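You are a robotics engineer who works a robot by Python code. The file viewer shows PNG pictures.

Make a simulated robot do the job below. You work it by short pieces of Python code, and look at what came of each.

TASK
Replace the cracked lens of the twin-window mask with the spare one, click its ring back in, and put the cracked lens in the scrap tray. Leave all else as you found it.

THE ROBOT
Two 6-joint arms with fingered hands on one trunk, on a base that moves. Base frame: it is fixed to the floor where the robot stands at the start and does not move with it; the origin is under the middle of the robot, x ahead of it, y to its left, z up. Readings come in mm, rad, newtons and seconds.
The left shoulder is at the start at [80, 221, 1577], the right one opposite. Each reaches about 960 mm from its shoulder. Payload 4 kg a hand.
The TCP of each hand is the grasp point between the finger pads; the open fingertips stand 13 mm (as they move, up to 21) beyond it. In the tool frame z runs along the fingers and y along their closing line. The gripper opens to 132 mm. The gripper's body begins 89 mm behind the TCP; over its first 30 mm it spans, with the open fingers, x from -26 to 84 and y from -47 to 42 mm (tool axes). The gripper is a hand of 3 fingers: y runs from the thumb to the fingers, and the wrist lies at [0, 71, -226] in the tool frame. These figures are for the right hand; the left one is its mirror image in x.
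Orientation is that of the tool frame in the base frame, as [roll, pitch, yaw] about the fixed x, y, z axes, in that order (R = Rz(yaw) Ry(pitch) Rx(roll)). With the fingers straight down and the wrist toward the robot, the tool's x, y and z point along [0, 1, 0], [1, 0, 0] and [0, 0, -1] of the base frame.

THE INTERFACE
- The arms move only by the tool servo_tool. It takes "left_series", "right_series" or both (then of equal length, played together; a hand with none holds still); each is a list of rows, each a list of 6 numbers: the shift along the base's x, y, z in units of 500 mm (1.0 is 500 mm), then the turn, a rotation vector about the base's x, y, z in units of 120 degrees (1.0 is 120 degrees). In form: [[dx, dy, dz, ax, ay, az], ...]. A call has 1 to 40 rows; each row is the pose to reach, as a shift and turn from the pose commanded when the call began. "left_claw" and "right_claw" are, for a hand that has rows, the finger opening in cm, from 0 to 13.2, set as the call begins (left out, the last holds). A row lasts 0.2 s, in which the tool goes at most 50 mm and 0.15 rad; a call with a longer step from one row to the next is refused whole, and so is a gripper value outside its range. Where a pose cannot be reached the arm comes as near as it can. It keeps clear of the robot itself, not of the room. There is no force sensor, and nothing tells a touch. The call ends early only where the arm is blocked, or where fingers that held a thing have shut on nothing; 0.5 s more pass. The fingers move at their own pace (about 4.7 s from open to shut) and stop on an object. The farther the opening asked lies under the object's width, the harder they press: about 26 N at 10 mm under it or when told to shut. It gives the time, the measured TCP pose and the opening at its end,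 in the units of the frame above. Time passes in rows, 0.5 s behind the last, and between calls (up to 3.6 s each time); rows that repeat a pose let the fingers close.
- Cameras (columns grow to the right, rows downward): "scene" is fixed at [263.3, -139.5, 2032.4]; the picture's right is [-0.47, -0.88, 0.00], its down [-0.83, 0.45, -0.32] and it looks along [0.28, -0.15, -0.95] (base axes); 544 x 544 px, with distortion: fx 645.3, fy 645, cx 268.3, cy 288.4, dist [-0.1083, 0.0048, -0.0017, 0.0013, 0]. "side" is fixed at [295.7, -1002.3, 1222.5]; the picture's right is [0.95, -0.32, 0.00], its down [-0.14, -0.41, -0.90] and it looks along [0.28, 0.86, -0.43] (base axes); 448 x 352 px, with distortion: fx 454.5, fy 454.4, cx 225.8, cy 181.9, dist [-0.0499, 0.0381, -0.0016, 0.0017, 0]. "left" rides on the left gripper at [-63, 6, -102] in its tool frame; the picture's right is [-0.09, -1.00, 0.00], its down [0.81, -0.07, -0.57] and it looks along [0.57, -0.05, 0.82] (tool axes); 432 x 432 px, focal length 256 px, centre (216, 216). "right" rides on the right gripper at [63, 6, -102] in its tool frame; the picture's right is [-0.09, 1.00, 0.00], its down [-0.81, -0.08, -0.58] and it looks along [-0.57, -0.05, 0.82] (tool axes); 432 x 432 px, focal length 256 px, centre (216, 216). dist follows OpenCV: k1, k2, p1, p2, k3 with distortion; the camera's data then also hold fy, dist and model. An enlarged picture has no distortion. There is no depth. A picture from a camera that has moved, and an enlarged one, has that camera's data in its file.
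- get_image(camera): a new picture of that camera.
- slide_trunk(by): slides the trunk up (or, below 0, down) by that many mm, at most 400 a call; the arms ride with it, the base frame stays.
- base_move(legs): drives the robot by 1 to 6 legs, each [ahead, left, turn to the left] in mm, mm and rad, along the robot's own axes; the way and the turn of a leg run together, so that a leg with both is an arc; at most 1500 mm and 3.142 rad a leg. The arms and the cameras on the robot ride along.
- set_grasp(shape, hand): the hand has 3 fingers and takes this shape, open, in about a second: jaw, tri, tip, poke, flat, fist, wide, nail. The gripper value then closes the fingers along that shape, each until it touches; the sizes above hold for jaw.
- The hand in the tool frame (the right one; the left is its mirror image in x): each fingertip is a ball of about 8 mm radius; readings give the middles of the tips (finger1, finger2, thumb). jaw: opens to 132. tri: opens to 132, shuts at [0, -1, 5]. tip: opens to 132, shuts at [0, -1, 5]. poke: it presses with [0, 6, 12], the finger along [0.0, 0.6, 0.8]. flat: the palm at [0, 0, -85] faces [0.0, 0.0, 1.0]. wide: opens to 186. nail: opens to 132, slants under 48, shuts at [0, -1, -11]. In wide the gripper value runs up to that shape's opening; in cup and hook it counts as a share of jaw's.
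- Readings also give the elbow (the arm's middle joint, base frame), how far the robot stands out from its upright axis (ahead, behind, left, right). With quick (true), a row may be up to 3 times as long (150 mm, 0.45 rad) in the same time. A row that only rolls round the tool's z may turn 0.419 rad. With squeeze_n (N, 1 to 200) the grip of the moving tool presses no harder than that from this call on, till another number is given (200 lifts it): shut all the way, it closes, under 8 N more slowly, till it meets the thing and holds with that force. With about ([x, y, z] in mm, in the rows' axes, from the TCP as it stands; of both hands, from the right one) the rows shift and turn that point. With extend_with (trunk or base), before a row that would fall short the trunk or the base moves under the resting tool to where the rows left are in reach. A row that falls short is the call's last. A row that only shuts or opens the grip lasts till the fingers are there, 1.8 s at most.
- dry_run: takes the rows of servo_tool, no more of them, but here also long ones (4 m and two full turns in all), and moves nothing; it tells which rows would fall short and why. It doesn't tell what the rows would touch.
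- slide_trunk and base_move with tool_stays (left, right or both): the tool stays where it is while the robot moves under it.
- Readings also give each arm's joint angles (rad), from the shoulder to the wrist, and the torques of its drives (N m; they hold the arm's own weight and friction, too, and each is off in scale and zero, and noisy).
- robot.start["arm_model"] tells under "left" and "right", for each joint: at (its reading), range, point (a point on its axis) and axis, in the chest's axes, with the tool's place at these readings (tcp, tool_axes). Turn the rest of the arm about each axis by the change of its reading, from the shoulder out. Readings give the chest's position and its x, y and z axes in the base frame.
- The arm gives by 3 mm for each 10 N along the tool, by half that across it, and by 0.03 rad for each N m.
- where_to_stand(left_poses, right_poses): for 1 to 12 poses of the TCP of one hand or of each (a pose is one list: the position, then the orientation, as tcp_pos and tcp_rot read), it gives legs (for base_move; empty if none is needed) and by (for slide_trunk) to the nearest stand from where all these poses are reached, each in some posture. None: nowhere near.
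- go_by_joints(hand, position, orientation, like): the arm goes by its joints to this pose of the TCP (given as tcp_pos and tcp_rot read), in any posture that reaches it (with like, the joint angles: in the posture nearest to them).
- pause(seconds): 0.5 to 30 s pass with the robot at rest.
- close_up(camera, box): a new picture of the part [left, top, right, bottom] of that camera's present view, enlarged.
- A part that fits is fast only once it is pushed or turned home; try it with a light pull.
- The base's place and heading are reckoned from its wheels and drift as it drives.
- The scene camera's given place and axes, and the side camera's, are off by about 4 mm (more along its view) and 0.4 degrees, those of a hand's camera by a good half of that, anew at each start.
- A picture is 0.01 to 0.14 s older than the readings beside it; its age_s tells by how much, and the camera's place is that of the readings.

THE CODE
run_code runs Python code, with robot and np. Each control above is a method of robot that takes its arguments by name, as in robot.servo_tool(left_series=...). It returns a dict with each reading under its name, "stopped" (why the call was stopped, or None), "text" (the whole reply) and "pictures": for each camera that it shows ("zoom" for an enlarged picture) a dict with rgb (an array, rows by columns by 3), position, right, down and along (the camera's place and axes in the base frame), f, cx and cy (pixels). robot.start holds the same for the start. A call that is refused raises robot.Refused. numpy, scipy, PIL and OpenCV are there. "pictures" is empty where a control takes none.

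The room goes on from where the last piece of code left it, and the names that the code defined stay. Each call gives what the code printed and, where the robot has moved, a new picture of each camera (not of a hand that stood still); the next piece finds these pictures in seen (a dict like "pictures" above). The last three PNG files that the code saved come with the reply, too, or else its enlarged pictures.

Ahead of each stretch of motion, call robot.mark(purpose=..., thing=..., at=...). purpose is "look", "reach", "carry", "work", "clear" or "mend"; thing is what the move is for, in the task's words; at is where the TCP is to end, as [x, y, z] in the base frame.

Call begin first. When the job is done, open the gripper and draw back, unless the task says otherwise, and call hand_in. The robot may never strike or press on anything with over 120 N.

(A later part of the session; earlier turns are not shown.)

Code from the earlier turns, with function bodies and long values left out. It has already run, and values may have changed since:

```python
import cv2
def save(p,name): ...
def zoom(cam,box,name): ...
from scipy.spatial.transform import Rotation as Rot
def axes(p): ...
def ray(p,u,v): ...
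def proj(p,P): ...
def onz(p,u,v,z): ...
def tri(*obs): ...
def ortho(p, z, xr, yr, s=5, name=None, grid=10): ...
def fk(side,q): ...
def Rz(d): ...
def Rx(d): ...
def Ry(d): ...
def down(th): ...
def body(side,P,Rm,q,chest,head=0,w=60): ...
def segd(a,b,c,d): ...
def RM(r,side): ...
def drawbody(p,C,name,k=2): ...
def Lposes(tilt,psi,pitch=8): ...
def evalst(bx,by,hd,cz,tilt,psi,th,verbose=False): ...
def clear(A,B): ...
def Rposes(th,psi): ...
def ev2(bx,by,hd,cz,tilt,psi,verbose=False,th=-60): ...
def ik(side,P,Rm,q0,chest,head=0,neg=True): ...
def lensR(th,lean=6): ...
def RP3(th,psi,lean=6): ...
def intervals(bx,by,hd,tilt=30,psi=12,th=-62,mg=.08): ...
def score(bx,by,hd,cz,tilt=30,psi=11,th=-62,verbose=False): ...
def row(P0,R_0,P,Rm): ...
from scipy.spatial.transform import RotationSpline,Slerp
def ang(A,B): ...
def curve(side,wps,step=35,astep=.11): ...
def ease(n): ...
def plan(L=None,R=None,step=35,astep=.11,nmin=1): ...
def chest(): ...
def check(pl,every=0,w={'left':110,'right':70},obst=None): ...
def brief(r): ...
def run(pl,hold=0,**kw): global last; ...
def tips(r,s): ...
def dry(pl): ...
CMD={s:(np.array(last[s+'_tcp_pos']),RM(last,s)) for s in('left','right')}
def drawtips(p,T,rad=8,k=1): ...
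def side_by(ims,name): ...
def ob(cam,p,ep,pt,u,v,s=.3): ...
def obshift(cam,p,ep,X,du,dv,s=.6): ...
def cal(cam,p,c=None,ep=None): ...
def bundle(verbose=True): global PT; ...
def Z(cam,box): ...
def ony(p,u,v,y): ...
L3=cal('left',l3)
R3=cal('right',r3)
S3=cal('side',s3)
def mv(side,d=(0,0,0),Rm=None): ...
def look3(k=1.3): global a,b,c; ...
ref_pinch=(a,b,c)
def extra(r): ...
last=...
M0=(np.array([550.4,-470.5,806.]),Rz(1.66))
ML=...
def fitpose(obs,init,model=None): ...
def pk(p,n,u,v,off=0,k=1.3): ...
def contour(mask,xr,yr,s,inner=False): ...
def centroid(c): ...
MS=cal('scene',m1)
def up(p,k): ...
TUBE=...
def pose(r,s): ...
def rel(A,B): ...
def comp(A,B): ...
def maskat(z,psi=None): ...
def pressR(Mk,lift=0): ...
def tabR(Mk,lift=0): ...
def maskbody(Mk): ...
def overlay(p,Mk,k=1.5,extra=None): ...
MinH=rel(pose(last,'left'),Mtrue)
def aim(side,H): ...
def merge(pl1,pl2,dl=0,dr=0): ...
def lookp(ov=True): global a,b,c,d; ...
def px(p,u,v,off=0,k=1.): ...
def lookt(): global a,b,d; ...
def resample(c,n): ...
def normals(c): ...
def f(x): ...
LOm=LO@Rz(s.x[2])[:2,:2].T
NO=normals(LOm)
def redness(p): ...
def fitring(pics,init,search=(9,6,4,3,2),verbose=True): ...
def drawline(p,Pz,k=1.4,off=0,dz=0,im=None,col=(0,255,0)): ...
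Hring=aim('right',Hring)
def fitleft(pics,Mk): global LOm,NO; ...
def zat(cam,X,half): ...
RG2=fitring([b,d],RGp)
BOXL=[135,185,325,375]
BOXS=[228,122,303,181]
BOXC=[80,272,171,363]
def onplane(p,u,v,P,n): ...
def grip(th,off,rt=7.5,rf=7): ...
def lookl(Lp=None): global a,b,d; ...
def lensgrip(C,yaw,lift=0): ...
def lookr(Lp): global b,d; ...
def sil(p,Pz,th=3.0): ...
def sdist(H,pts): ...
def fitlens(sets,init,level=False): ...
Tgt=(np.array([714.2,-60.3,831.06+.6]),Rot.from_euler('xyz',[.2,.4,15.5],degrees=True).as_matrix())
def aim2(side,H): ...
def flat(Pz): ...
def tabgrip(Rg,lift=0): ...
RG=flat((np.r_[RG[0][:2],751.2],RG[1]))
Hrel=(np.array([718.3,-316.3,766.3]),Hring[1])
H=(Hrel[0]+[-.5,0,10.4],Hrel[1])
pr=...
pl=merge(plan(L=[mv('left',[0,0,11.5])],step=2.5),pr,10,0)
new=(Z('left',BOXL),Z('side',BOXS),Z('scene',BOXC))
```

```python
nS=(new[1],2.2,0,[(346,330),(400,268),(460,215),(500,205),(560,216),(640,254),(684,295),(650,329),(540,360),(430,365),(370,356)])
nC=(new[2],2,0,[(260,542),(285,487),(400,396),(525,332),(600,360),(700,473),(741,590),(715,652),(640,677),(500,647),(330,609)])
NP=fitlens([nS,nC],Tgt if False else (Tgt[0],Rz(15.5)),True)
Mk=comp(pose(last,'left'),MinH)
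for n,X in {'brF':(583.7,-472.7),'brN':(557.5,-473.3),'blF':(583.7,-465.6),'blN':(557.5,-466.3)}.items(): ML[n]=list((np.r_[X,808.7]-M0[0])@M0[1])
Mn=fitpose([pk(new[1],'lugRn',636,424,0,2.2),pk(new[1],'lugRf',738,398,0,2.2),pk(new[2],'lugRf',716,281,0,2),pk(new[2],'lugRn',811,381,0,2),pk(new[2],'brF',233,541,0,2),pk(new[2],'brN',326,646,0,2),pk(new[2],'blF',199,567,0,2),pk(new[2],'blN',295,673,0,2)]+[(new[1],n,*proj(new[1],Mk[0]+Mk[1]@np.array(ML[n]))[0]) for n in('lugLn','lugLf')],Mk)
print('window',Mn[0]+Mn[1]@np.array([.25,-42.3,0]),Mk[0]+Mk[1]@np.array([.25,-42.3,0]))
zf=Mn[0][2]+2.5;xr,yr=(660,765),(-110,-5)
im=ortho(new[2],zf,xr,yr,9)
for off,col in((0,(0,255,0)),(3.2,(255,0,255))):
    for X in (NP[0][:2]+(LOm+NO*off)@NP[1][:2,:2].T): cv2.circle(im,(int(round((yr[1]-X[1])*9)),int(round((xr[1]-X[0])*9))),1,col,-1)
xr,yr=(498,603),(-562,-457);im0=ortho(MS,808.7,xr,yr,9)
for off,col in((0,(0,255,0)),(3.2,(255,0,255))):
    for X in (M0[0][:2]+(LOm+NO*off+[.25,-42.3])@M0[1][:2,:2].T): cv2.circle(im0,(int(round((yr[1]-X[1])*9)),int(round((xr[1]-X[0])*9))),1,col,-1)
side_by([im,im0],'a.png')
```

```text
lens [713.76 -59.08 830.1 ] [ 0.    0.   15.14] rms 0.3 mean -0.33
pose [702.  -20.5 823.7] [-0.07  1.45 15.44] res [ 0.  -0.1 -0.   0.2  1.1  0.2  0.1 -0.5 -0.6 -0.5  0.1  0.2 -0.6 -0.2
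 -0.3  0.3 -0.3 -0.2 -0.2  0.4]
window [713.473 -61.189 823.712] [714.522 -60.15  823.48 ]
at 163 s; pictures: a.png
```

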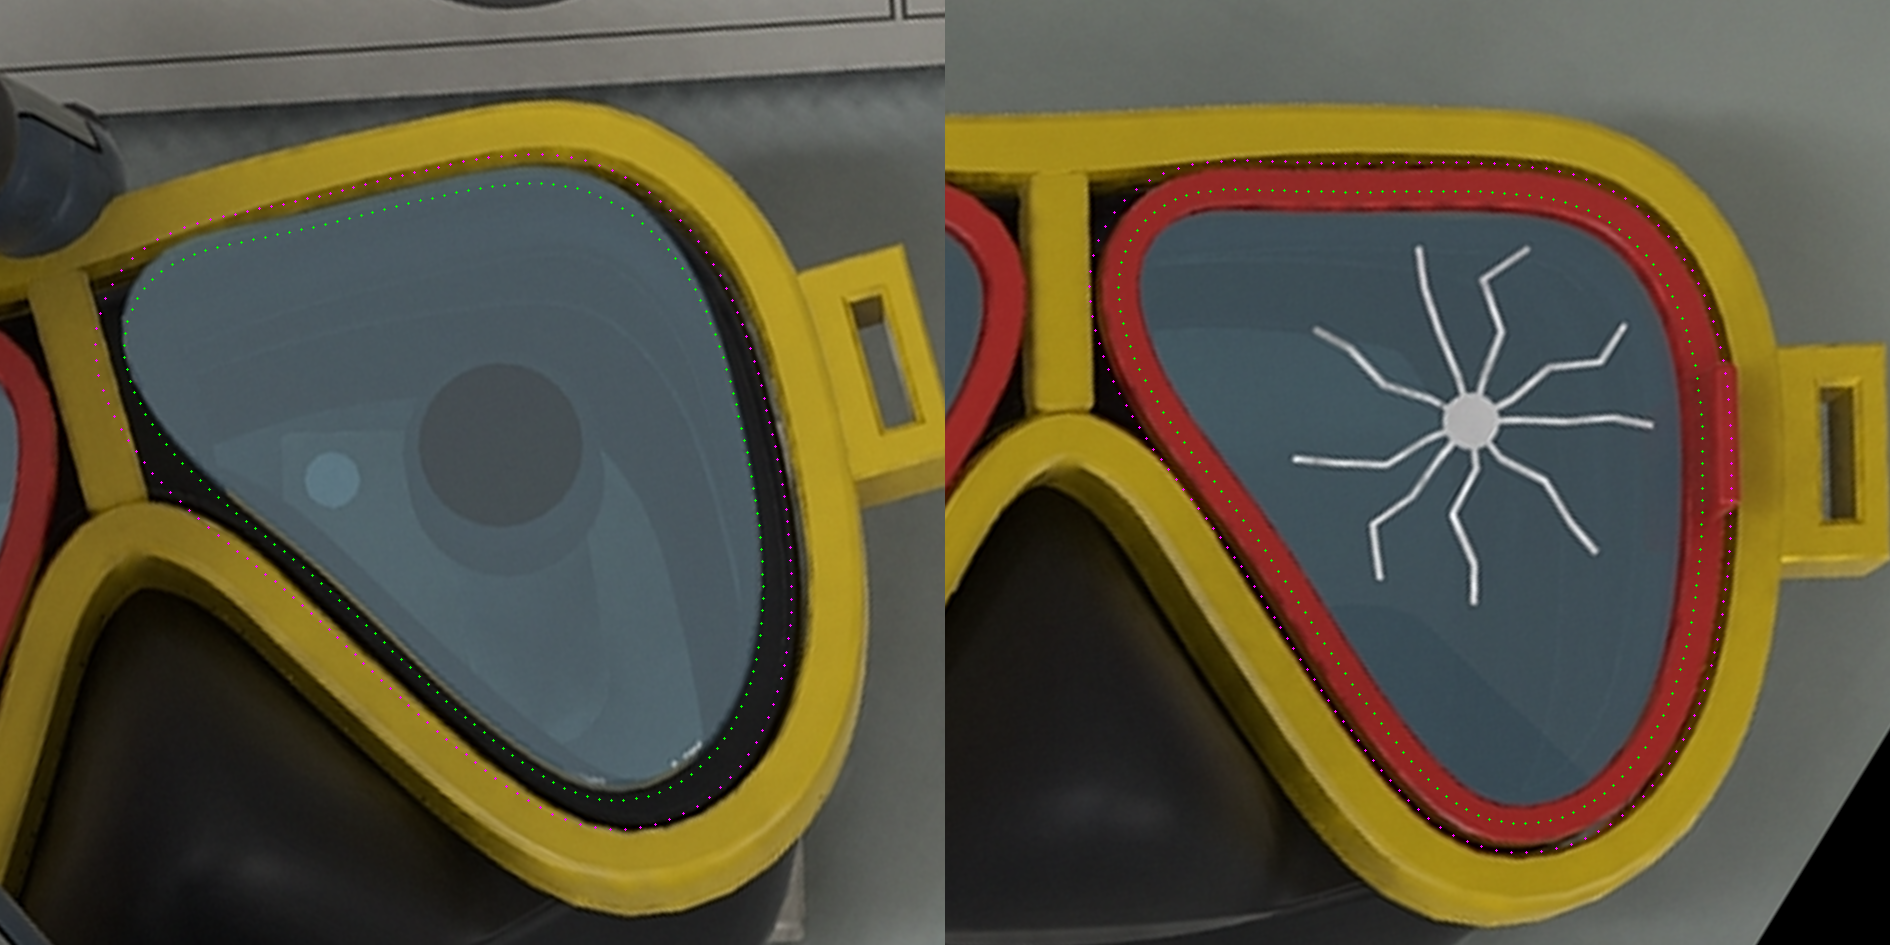

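```python
robot.mark(purpose='work',thing='spare lens (seated by raising the mask)',at=(CMD['left'][0]+[0,1.5,9]).round(1).tolist())
H=aim('right',(Hrel[0]+[0,0,0],CMD['right'][1]))
pl=merge(plan(L=[mv('left',[-.3,1.6,1.5]),mv('left',[-.3,1.6,6.3])],step=1.6),plan(R=[H],step=3),0,3)
if 'fall short' not in dry(pl): run(pl,right_claw=2.2)
def gapview():
    global new
    new=(Z('left',BOXL),Z('side',BOXS),Z('scene',BOXC));Mk=comp(pose(last,'left'),MinH)
    zf=Mk[0][2]+2.6;xr,yr=(660,765),(-110,-5);im=ortho(new[2],zf,xr,yr,9)
    for off,col in((0,(0,255,0)),(3.2,(255,0,255))):
        for X in (NP[0][:2]+(LOm+NO*off)@NP[1][:2,:2].T): cv2.circle(im,(int(round((yr[1]-X[1])*9)),int(round((xr[1]-X[0])*9))),1,col,-1)
    side_by([im,up(new[0],2)],'a.png');print(Mk[0])
gapview()
```

```text
t 166.1 stopped None chest z 1469.7
left [693.4, -15.5, 825.0] err [-2.2 -0.7  0.2] [-0.09  0.03 -0.35] w 85.2 tips [[-12.0, 54.0, 5.0], [12.4, 45.8, 4.8], [-0.1, -51.8, 2.9]] 
   q [-0.031, -0.077, 0.0, 1.529, 0.25, -0.541, -2.8] tq [0.02, 8.22, 0.25, 8.45, 0.29, 0.68, -0.08]
right [718.8, -314.8, 767.4] err [-0.4  1.  -0.1] [-0.31  0.17 -0.37] w 21.5 tips [[12.2, 19.0, 5.8], [-12.2, 19.9, 4.9], [0.3, -20.0, 5.2]] 
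   q [-0.016, 0.52, 0.0, 0.667, 0.611, -1.332, 1.225] tq [-1.73, 11.49, 0.06, 3.36, 0.46, 0.09, 0.04]
TEXT: ["left joints allow a turn about the tool's z of: [0.0, -5.934]", "right joints allow a turn about the tool's z of: [1.396, -0.349]"]
[701.972 -18.085 829.122]
at 167 s; pictures: scene, right, left, side, a.png
```

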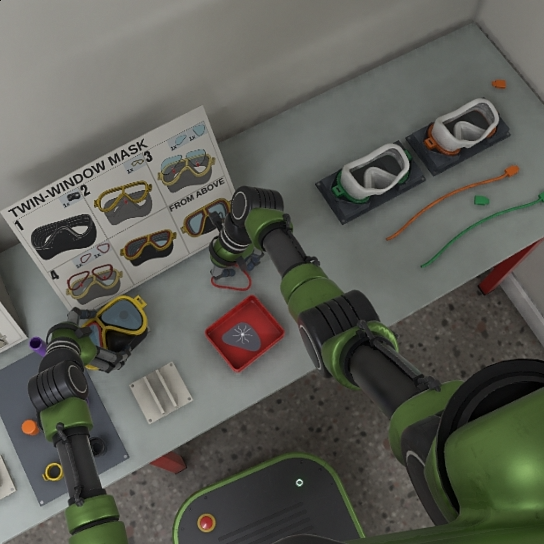

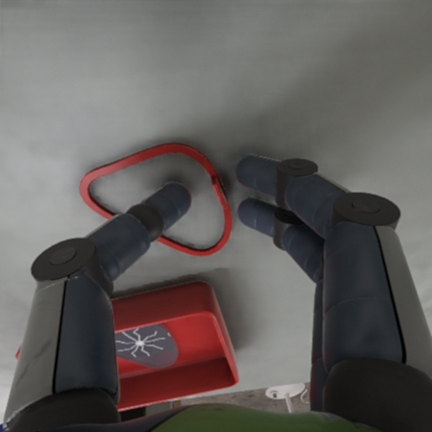

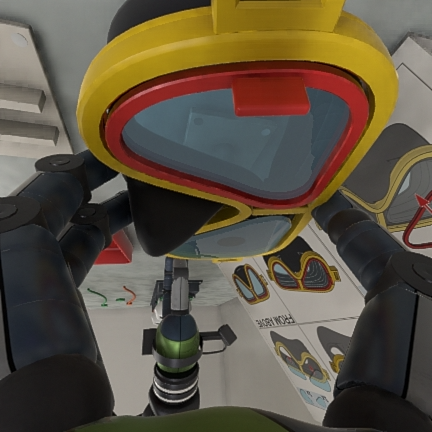

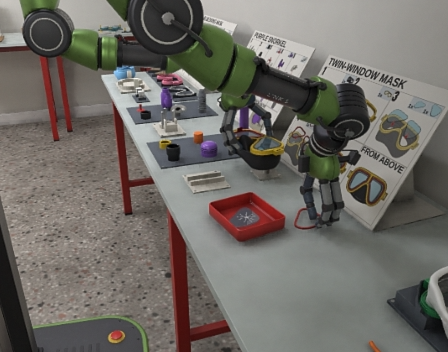

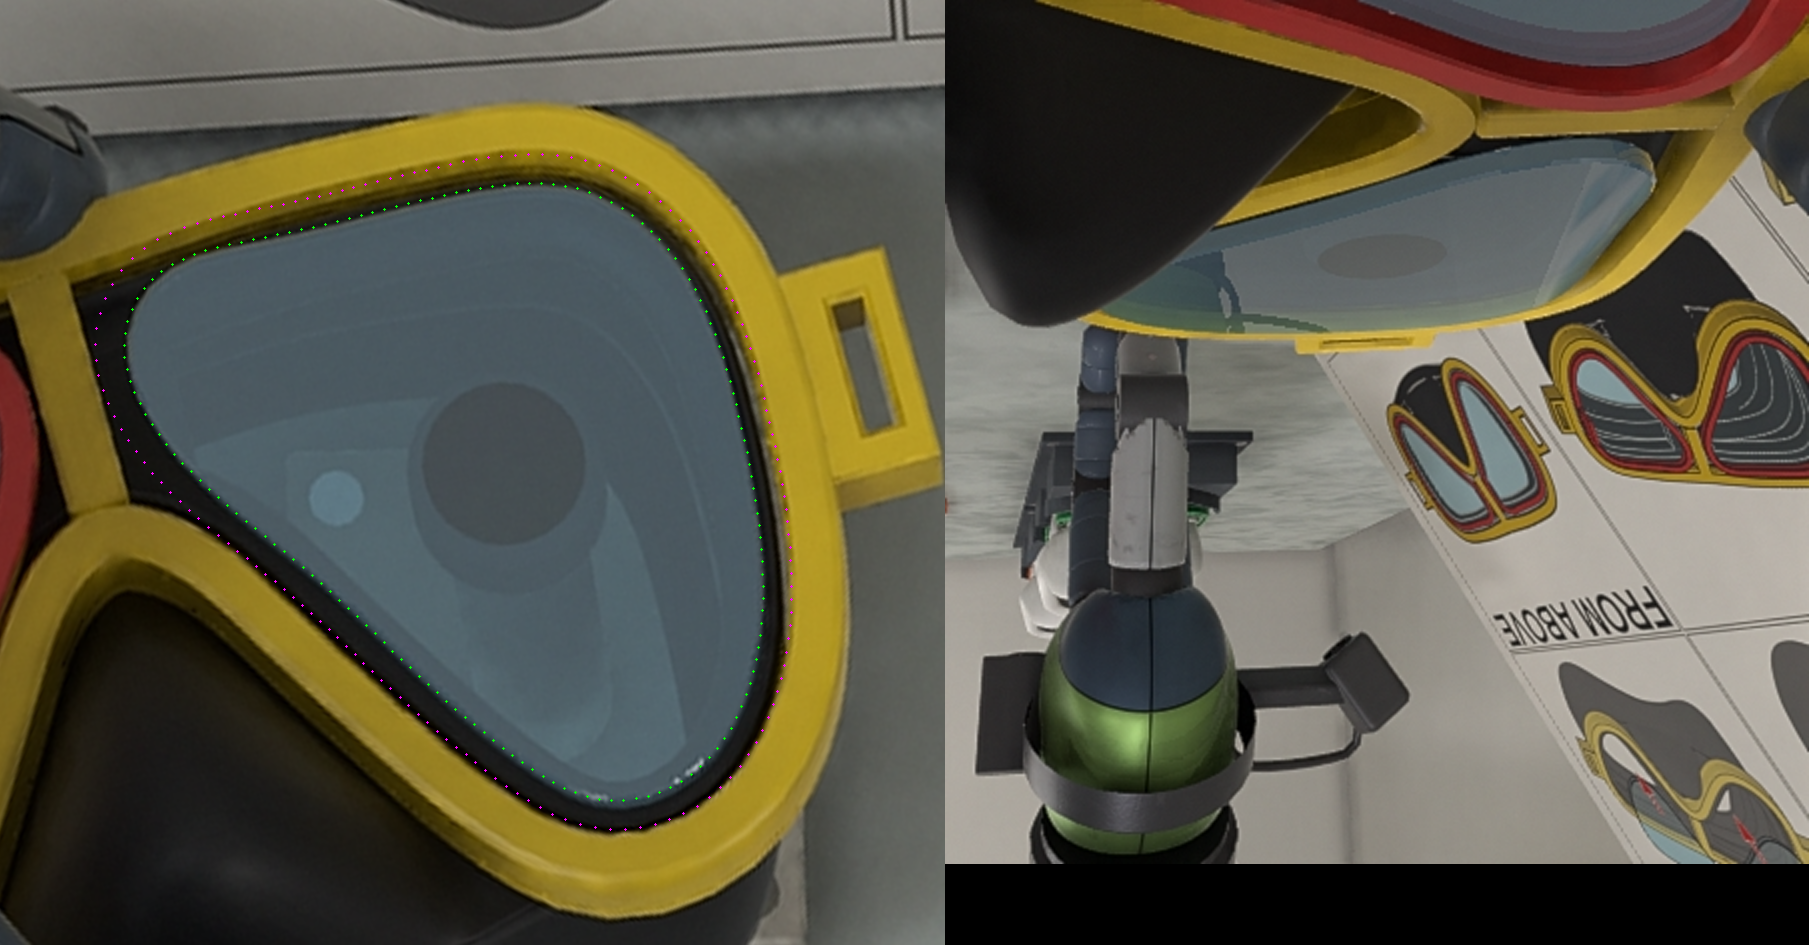

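```python
pl=merge(plan(L=[mv('left',[.1,-.8,1.2]),mv('left',[.1,-.8,8])],step=1.5),plan(R=[mv('right',[-.4,-1.2,-1.2])],step=1.5))
run(pl)
run({'right':[mv('right')]},hold=1,right_claw=0,squeeze_n=7)
gapview()
b=zat('side',RG[0],38);d=Z('right',[50,100,290,340])
RG2=fitring([b,d],RG);side_by([drawline(b,RG2,1.5),drawline(d,RG2,1.4),up(new[1],1.5)],'b.png')
```

```text
t 170.4 stopped None chest z 1469.7
left [694.8, -14.9, 834.4] err [-0.9  0.7  1.6] [-0.09  0.03 -0.35] w 85.2 tips [[-12.0, 54.0, 5.0], [12.4, 45.8, 4.8], [-0.1, -51.8, 2.9]] 
   q [-0.033, -0.079, 0.0, 1.553, 0.237, -0.562, -2.786] tq [-0.01, 8.17, 0.51, 8.38, 0.31, 0.73, -0.11]
right [718.6, -315.3, 767.0] err [-0.2  1.7  0.7] [-0.2   0.18 -0.32] w 22.1 tips [[12.2, 19.0, 5.8], [-12.2, 19.9, 4.9], [0.3, -19.4, 4.3]] 
   q [-0.014, 0.522, 0.0, 0.66, 0.614, -1.33, 1.22] tq [-0.99, 11.02, -0.23, 2.9, 0.11, 0.24, 0.08]
TEXT: ["left joints allow a turn about the tool's z of: [0.0, -5.934]", "right joints allow a turn about the tool's z of: [1.396, -0.349]"]
t 172.3 stopped None chest z 1469.7
left [694.8, -14.9, 834.6] err [-0.9  0.7  1.8] [-0.09  0.03 -0.35] w 85.2 tips [[-12.0, 54.0, 5.0], [12.4, 45.8, 4.8], [-0.1, -51.8, 2.9]] 
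   q [-0.033, -0.08, 0.0, 1.557, 0.237, -0.564, -2.786] tq [-0.7, 8.03, 0.35, 8.51, 0.18, 0.78, 0.03]
right [718.7, -316.2, 765.7] err [-0.1  0.8 -0.6] [-0.3   0.06 -0.43] w 0.2 tips [[12.1, 8.7, 4.7], [-11.9, 9.1, 5.1], [0.2, -6.0, 3.8]] 
   q [-0.014, 0.522, 0.0, 0.656, 0.613, -1.326, 1.22] tq [-1.36, 11.74, 0.13, 3.9, 0.39, -0.22, 0.15]
TEXT: ["right joints allow a turn about the tool's z of: [1.396, -0.349]"]
[703.372 -17.485 838.722]
ring [ 714.64 -292.16  752.15] [2.03 1.39 9.37] n [84, 112] med 0.15
at 174 s; pictures: scene, right, left, side, a.png, b.png
```

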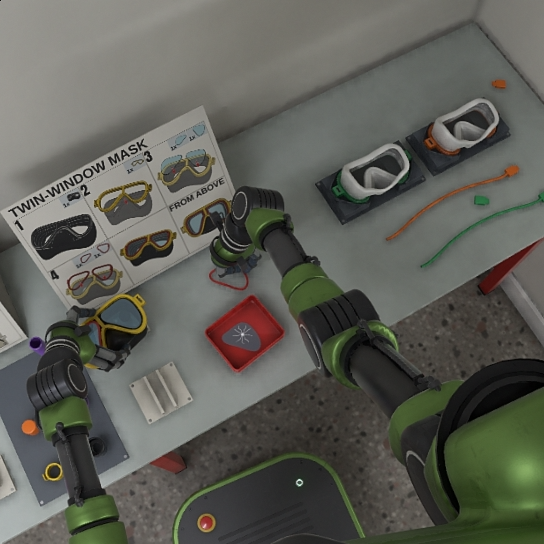

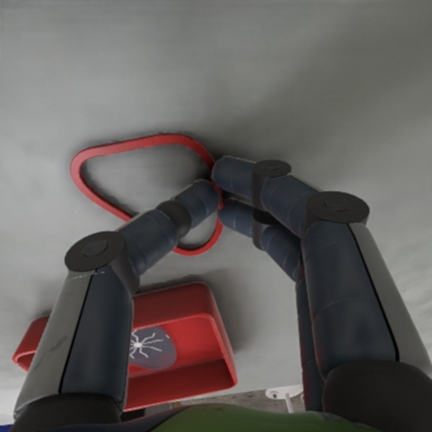

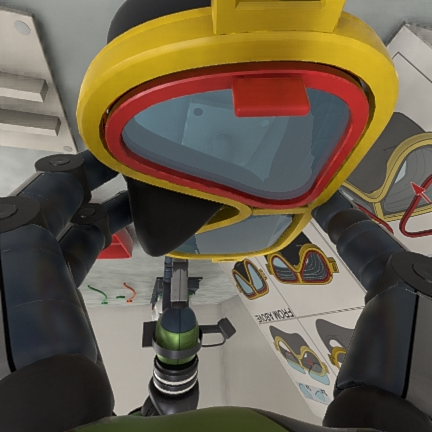

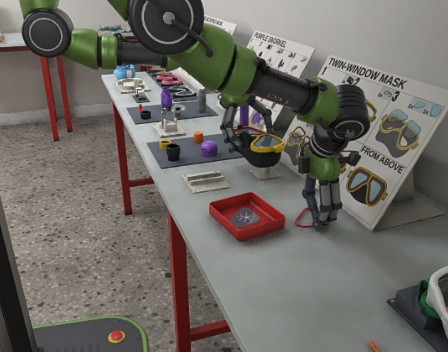

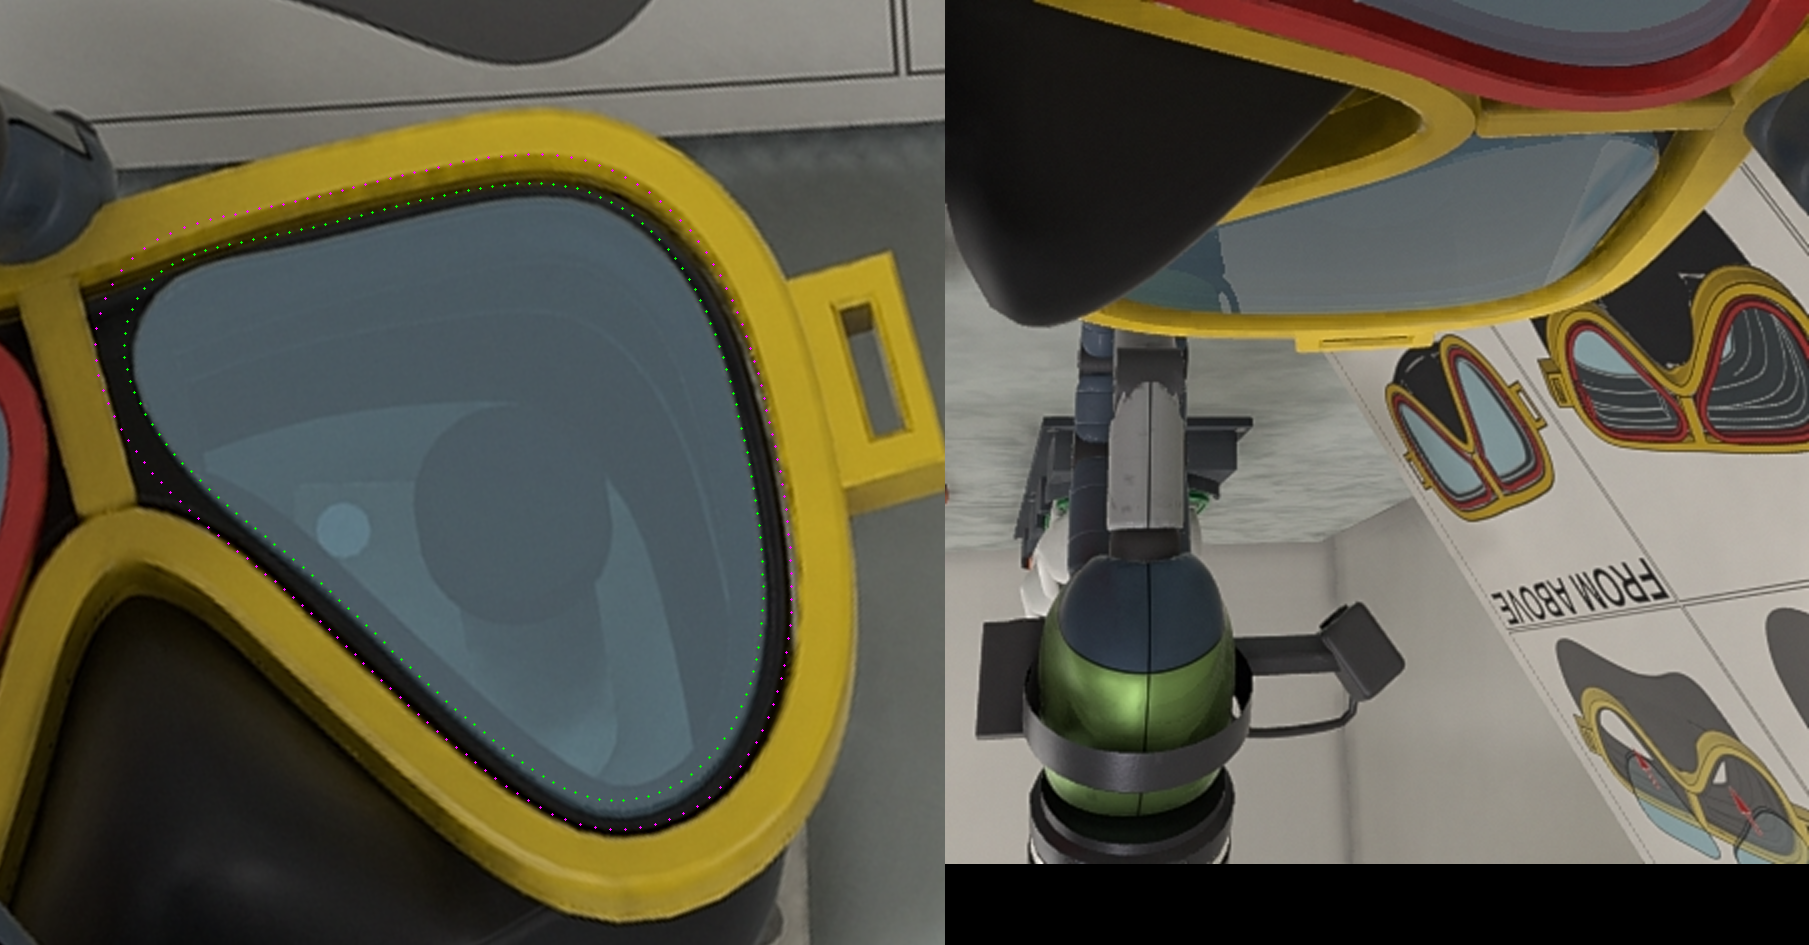

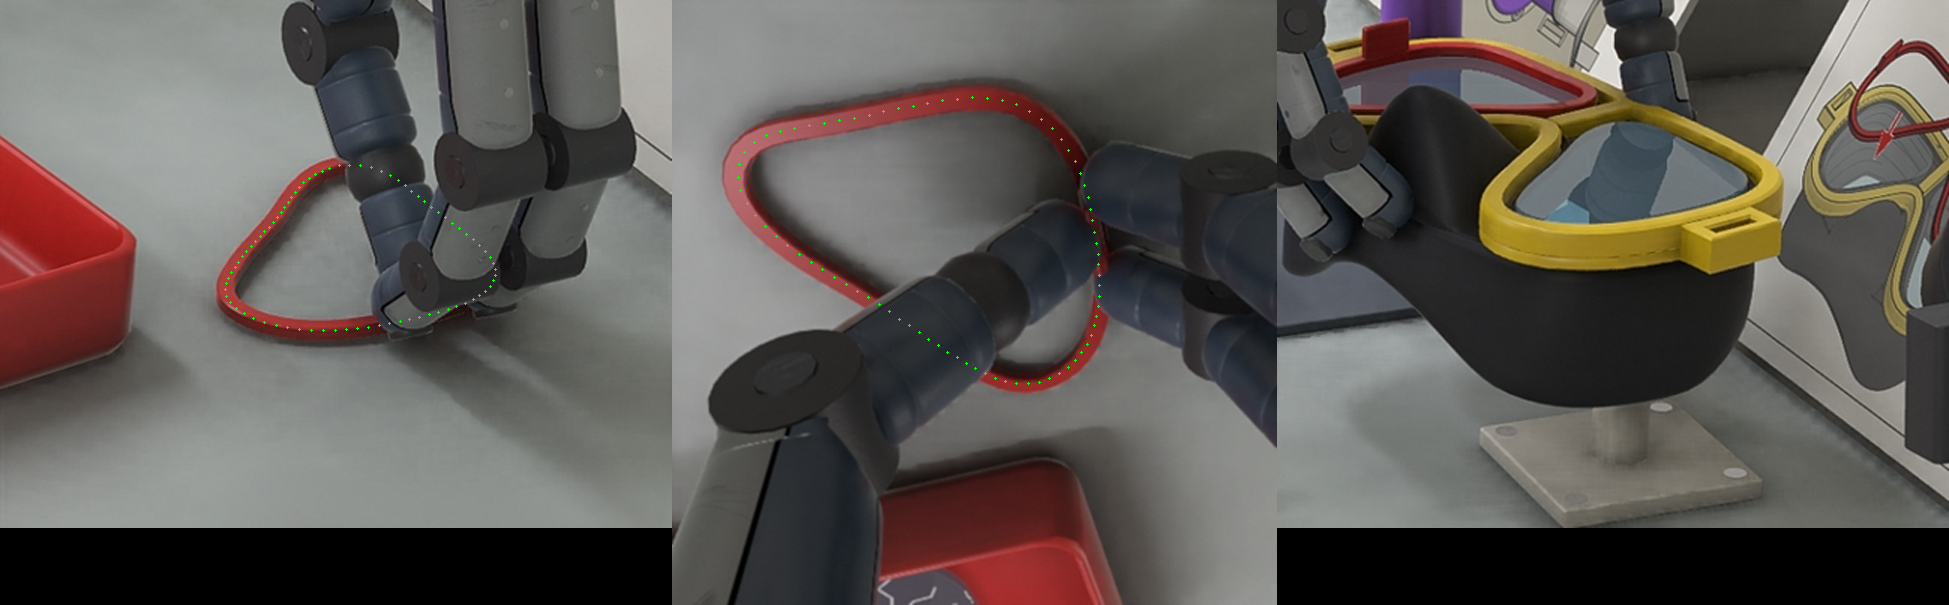

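```python
RinH=rel(pose(last,'right'),RG2)
HinM=rel(comp(pose(last,'left'),MinH),pose(last,'left'))
Hh=comp((M0[0]+[0,0,3],Rz(2.2)),HinM);Hh=(Hh[0]+[1.5,.5,0],Rz(.25)@Hh[1])
Lc=CMD['left']
plL=plan(L=[mv('left',[0,0,30]),mv('left',[-1,-3,62]),([640,-200,893],Slerp([0,1],Rot.from_matrix([Lc[1],Hh[1]]))(.35).as_matrix()),([560,-420,862],Hh[1]),(Hh[0]+[0,2,22],Hh[1]),Hh],step=30)
plR=plan(R=[mv('right',[-2,-4,30]),([665,-500,835],CMD['right'][1]),([590,-640,845],Rx(-4)@down(-92))],step=26)
pl=merge(plL,plR)
check(pl,w={'left':88,'right':5},obst=TUBE)
print([(comp(l,MinH)[0]).round().tolist() for l in pl['left']])
print([clear(maskbody(comp(l,MinH)),[('ring',comp(r_,RinH)[0],comp(r_,RinH)[0],42)])[0] for l,r_ in zip(pl['left'],pl['right'])])
```

```text
left rows 33 joint margin (0.24, 0, 0.03) max dq 0.11 end q [-1.05  0.52  0.    0.64 -1.01 -0.59 -1.15]
 obstacles (15.0, 'cam', 'tube')
right rows 33 joint margin (0.14, 21, 0.02) max dq 0.06 end q [ 0.67  0.47  0.    0.98  0.48 -1.87  0.88]
 obstacles (342.0, 'palm', 'tube')
arm gap ((99.7, 'wrist', 'elb'), 27)
every row is in reach
left fingertips at the last pose, as now bent (base frame): [[490.0, -456.0, 790.0], [496.0, -477.0, 802.0], [594.0, -469.0, 807.0]]
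right fingertips at the last pose, as now bent (base frame): [[601.0, -648.0, 840.0], [577.0, -648.0, 840.0], [590.0, -634.0, 840.0]]
[[704.0, -18.0, 840.0], [704.0, -18.0, 844.0], [704.0, -18.0, 851.0], [704.0, -18.0, 860.0], [704.0, -18.0, 871.0], [704.0, -19.0, 887.0], [703.0, -21.0, 899.0], [702.0, -27.0, 899.0], [698.0, -41.0, 899.0], [692.0, -61.0, 899.0], [684.0, -86.0, 898.0], [676.0, -113.0, 898.0], [668.0, -141.0, 898.0], [659.0, -169.0, 898.0], [651.0, -195.0, 897.0], [643.0, -218.0, 897.0], [635.0, -242.0, 896.0], [627.0, -266.0, 894.0], [617.0, -291.0, 891.0], [608.0, -316.0, 888.0], [599.0, -340.0, 885.0], [590.0, -364.0, 881.0], [582.0, -385.0, 877.0], [575.0, -405.0, 872.0], [568.0, -423.0, 867.0], [562.0, -439.0, 860.0], [557.0, -454.0, 850.0], [553.0, -464.0, 839.0], [552.0, -468.0, 830.0], [552.0, -469.0, 823.0], [552.0, -470.0, 816.0], [552.0, -470.0, 812.0], [552.0, -470.0, 809.0]]
[155.2, 155.1, 155.5, 157.1, 161.7, 173.3, 187.8, 199.2, 206.2, 208.4, 207.0, 202.5, 195.2, 185.8, 177.6, 171.6, 164.4, 156.0, 147.0, 137.2, 125.0, 110.8, 95.2, 78.5, 60.9, 44.2, 28.7, 19.3, 16.4, 16.5, 17.6, 18.9, 19.8]
at 176 s; pictures: scene, side
```

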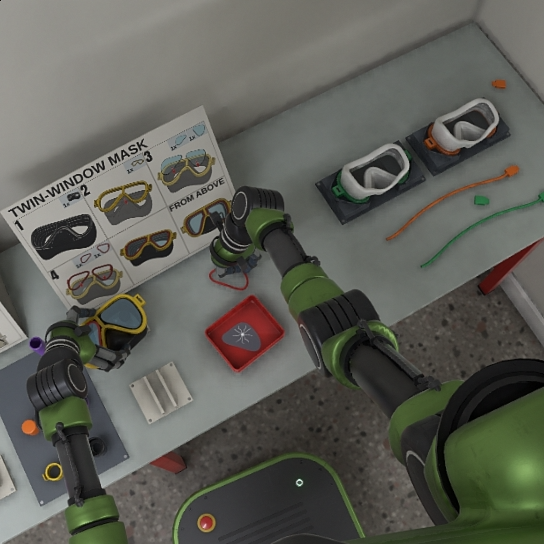

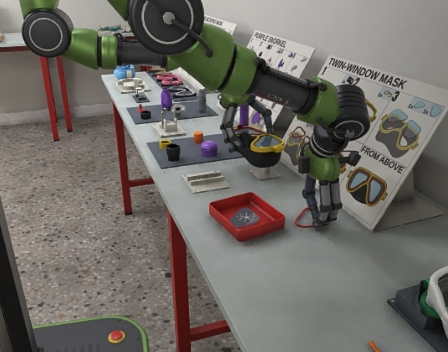

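```python
robot.mark(purpose='carry',thing='twin-window mask and its ring',at=Hh[0].round(1).tolist())
run(pl)
Mk=comp(pose(last,'left'),MinH);print(Mk[0],Rot.from_matrix(Mk[1]).as_euler('xyz',degrees=True))
b=Z('side',[215,210,335,330]);c=Z('scene',[300,252,391,343]);a=Z('left',[70,20,400,350])
Mf=fitleft([a,b,c],Mk);print(Mf[0])
side_by([overlay(b,Mk,2),overlay(c,Mk,1.5)],'a.png')
```

```text
t 183.9 stopped None chest z 1469.6
left [541.8, -464.4, 805.8] err [-2.4  1.1  0.9] [-0.36  0.17 -0.04] w 85.2 tips [[-12.0, 54.0, 5.0], [12.4, 45.8, 4.8], [-0.1, -51.8, 2.9]] 
   q [-1.049, 0.49, 0.0, 0.703, -0.977, -0.6, -1.194] tq [-0.21, 18.48, 0.43, 7.83, -0.31, 0.23, -0.07]
right [589.3, -638.9, 844.0] err [-0.7  1.1 -1. ] [-0.11 -0.14 -0.35] w 0.2 tips [[12.3, 8.0, 5.3], [-11.9, 9.1, 5.1], [0.2, -6.0, 3.8]] 
   q [0.67, 0.45, 0.0, 1.021, 0.483, -1.874, 0.899] tq [-0.83, 11.21, 0.19, 4.34, 0.34, -0.25, 0.07]
TEXT: ["left joints allow a turn about the tool's z of: [1.92, -0.873]", "right joints allow a turn about the tool's z of: [2.094, -0.524]"]
[ 549.561 -468.859  809.927] [-0.351  0.186  2.414]
ring [ 549.17 -425.82  811.42] [-0.36  0.49  1.97] n [145, 110] med 0.12
[ 550.365 -468.112  810.691]
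at 184 s; pictures: scene, right, left, side, a.png
```

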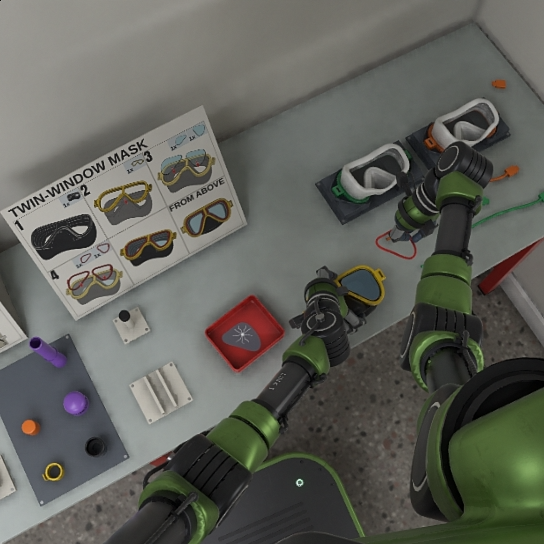

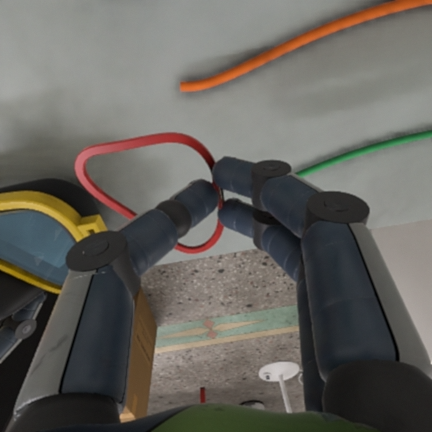

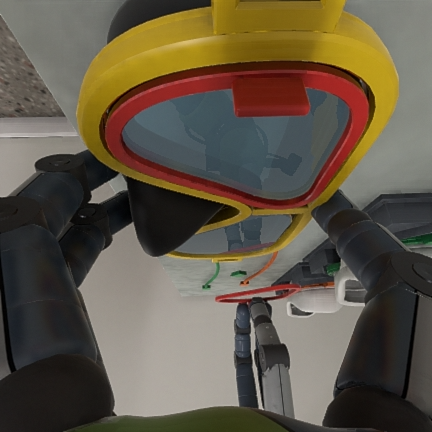

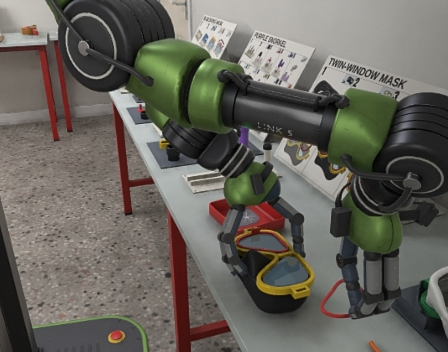

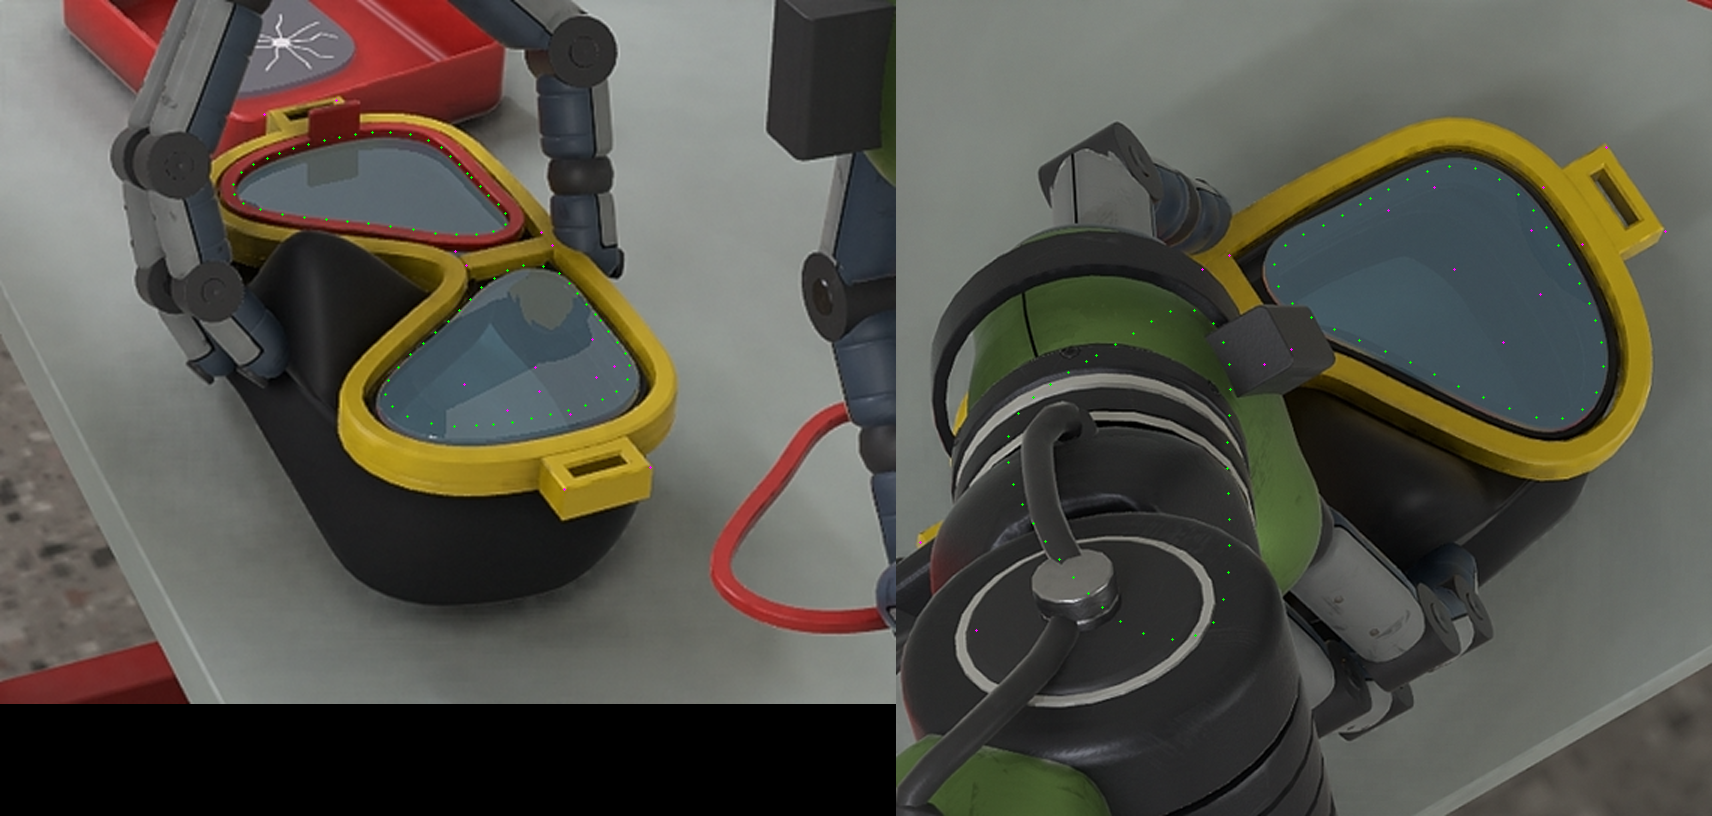

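```python
RGp=comp(pose(last,'right'),RinH)
RG2=fitring([zat('side',RGp[0],50),zat('scene',RGp[0],46),Z('right',[50,100,290,340]),zat('left',RGp[0],60)],RGp,search=(4,3,2,2))
RinH=rel(pose(last,'right'),RG2);HinR=rel(RG2,pose(last,'right'))
SEAT=(np.array([.25,-42.3,1.0]),np.eye(3))
Mh=(np.array([550.0,-470.0,806]),Rz(2.1))
seat=comp(Mh,SEAT);H=aim2('right',comp((seat[0]+[0,0,8],seat[1]),HinR))
robot.mark(purpose='carry',thing='ring',at=(H[0]-[0,0,8]).round(1).tolist())
pl=merge(plan(L=[mv('left',[0,-1.5,-5.3])],step=1.6),plan(R=[(H[0]+[6,-22,14],H[1]),H],step=16),0,2)
check(pl,w={'left':88,'right':5})
if 'fall short' not in dry(pl): run(pl)
def lookh(fit=True):
    global a,b,d,RG2,Mf
    RGp=comp(pose(last,'right'),RinH);Mk=comp(pose(last,'left'),MinH)
    a=Z('left',[140,170,330,360]);b=Z('side',[240,232,330,307]);d=Z('right',[40,80,280,320])
    if fit:
        RG2=fitring([a,b,d],RGp,search=(4,3,2,2))
        Mf=fitleft([Z('left',[70,20,400,350]),Z('side',[222,215,297,274]),Z('right',[0,100,200,300])],Mk)
        print('mask',Mf[0],'ring in mask',rel(Mf,RG2)[0],Rot.from_matrix(rel(Mf,RG2)[1]).as_euler('xyz',degrees=True))
    side_by([up(a,1.8),up(b,2)],'a.png');side_by([up(d,2.2)],'b.png')
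lookh()
```

```text
ring [ 587.94 -614.72  830.24] [-1.24 -1.36  5.18] n [84, 114, 112, 89] med 0.24
left rows 13 joint margin (0.56, 4, 0.01) max dq 0.06 end q [-1.05  0.54  0.    0.59 -1.05 -0.57 -1.11]
right rows 13 joint margin (0.09, 6, 0.05) max dq 0.06 end q [ 0.56  0.19  0.    1.34  0.55 -1.89  1.09]
arm gap ((39.1, 'palm', 'thb'), 12)
every row is in reach
left fingertips at the last pose, as now bent (base frame): [[490.0, -458.0, 785.0], [496.0, -479.0, 797.0], [594.0, -471.0, 802.0]]
right fingertips at the last pose, as now bent (base frame): [[564.0, -547.0, 824.0], [540.0, -546.0, 825.0], [553.0, -532.0, 825.0]]
t 191.0 stopped None chest z 1469.6
left [542.4, -465.8, 801.9] err [-1.8  1.2  2.3] [-0.48  0.08 -0.09] w 85.2 tips [[-12.0, 54.0, 5.0], [12.4, 45.8, 4.8], [-0.1, -51.8, 2.9]] 
   q [-1.049, 0.51, 0.0, 0.653, -1.016, -0.585, -1.147] tq [-0.47, 17.72, 0.2, 6.36, -0.3, 0.1, -0.14]
right [553.1, -536.5, 828.9] err [ 0.2  1.4 -0.3] [ 0.1   0.06 -0.22] w 0.2 tips [[12.3, 8.0, 5.3], [-11.9, 9.1, 5.1], [0.2, -6.0, 3.8]] 
   q [0.564, 0.18, 0.0, 1.361, 0.552, -1.888, 1.1] tq [-1.68, 8.04, 0.1, 3.94, 0.51, -0.14, 0.14]
TEXT: ["left joints allow a turn about the tool's z of: [0.698, -0.698]", "right joints allow a turn about the tool's z of: [1.745, -0.175]"]
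ring [ 552.6  -511.66  814.88] [-0.11  0.84  0.17] n [125, 71, 114] med 0.24
ring [ 548.6  -427.02  806.68] [-0.42 -0.41  2.1 ] n [144, 121, 87] med 0.24
mask [ 549.907 -469.307  805.989] ring in mask [  1.202 -42.49    8.567] [ 0.299  1.26  -1.923]
at 192 s; pictures: scene, right, left, side, a.png, b.png
```

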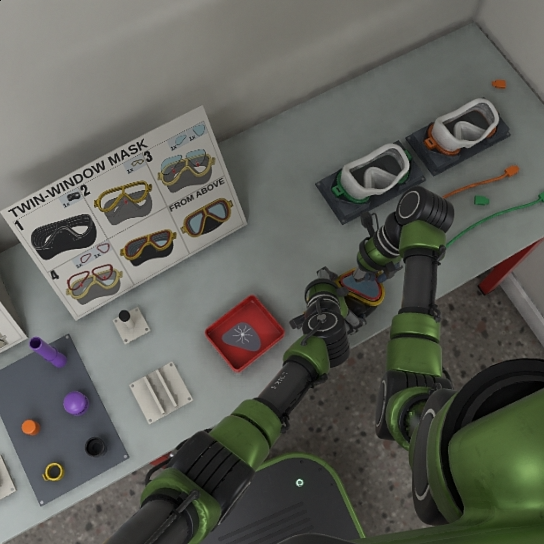

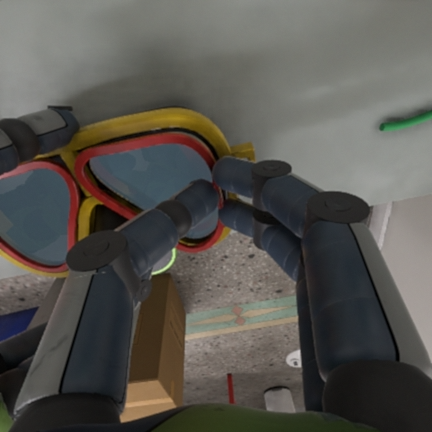

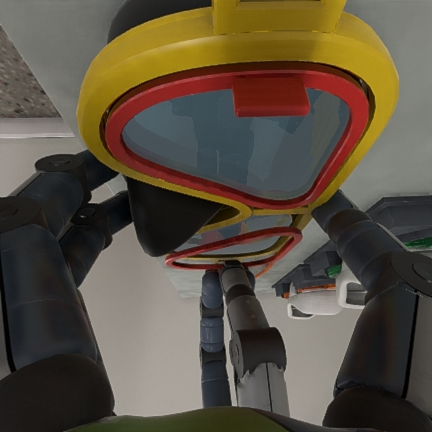

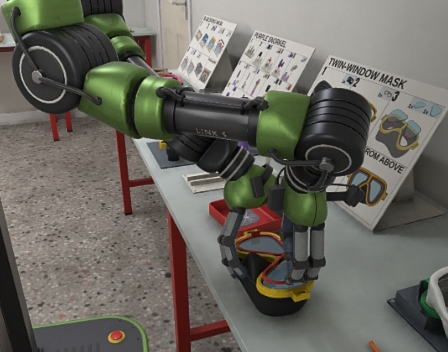

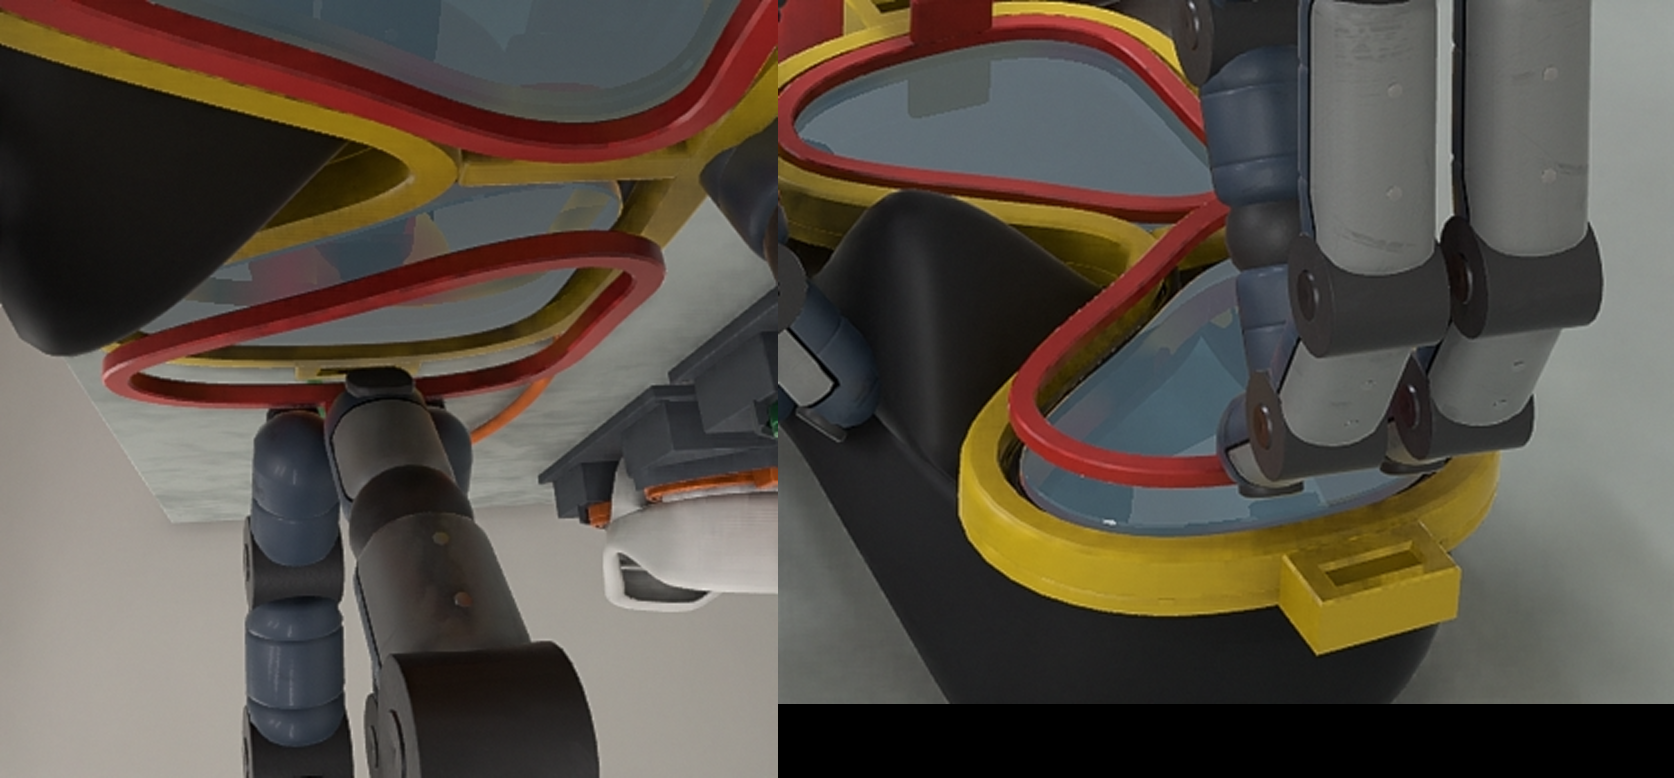

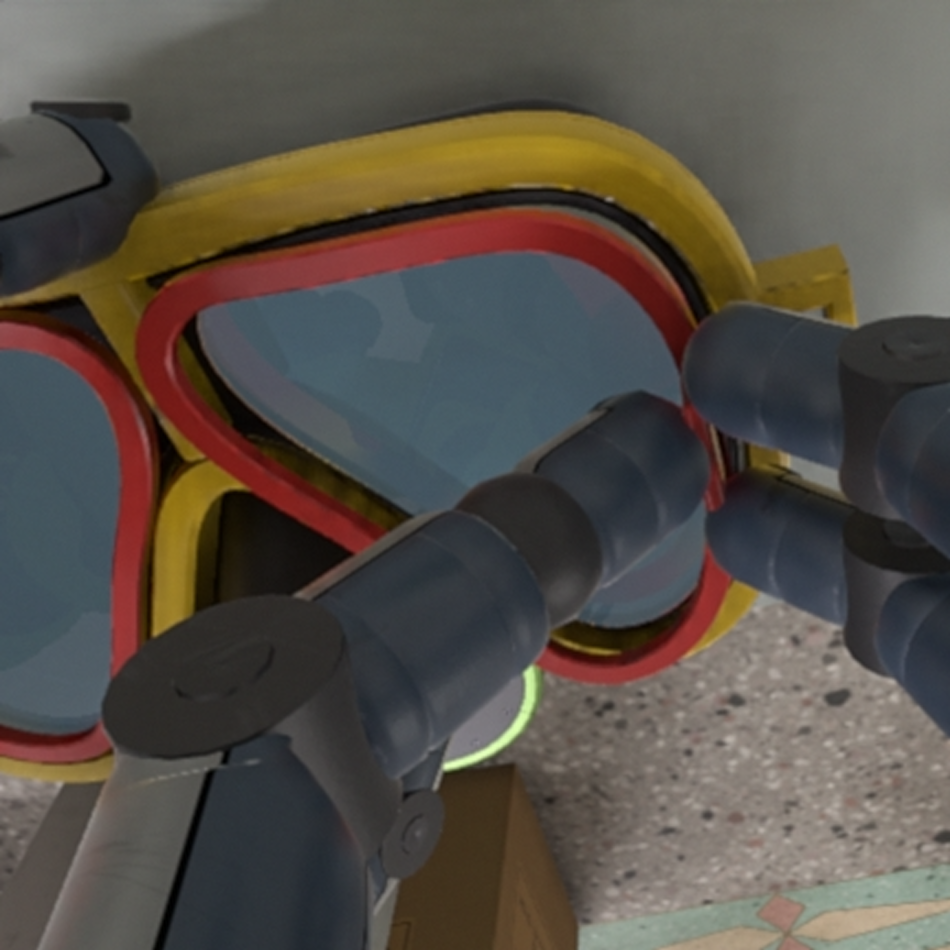

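```python
ref=fitring(list(ref_pinch),comp((M0[0]+[.7,.9,0],M0[1]),SEAT),search=(4,3,2,2))
ref2=fitring([L3,S3,R3],comp((M0[0]+[.7,.9,0],M0[1]),SEAT),search=(4,3,2,2))
mref=fitleft([L3,S3,R3],(M0[0]+[.7,.9,0],M0[1]));print(rel(mref,ref2)[0],Rot.from_matrix(rel(mref,ref2)[1]).as_euler('xyz',degrees=True))
print('lugs now',onz(*px(b,1319,603,778,2),806),onz(*px(b,1459,566,778,2),806),'pred',Mf[0]+Mf[1]@ML['lugRn'],Mf[0]+Mf[1]@ML['lugRf'])
print('lugs then',onz(*px(ref_pinch[1],886,340,562,1.3),806),onz(*px(ref_pinch[1],978,318,562,1.3),806))
```

```text
ring [ 552.39 -512.96  808.18] [ 0.75 -1.5   1.55] n [80, 74, 109] med 0.15
ring [ 552.43 -512.25  808.18] [ 0.78 -2.11  2.29] n [82, 85, 141] med 0.24
ring [ 548.84 -427.69  807.73] [ 0.16 -1.8   1.83] n [30, 99, 103] med 0.12
[  1.163 -42.33    1.661] [ 0.636 -0.302  0.463]
lugs now [ 541.882 -561.481  806.   ] [ 565.868 -560.541  806.   ] pred [ 541.423 -561.577  806.582] [ 565.106 -560.709  806.752]
lugs then [ 542.951 -560.86   806.   ] [ 566.907 -560.642  806.   ]
at 192 s; pictures: none, as the robot has not moved
```

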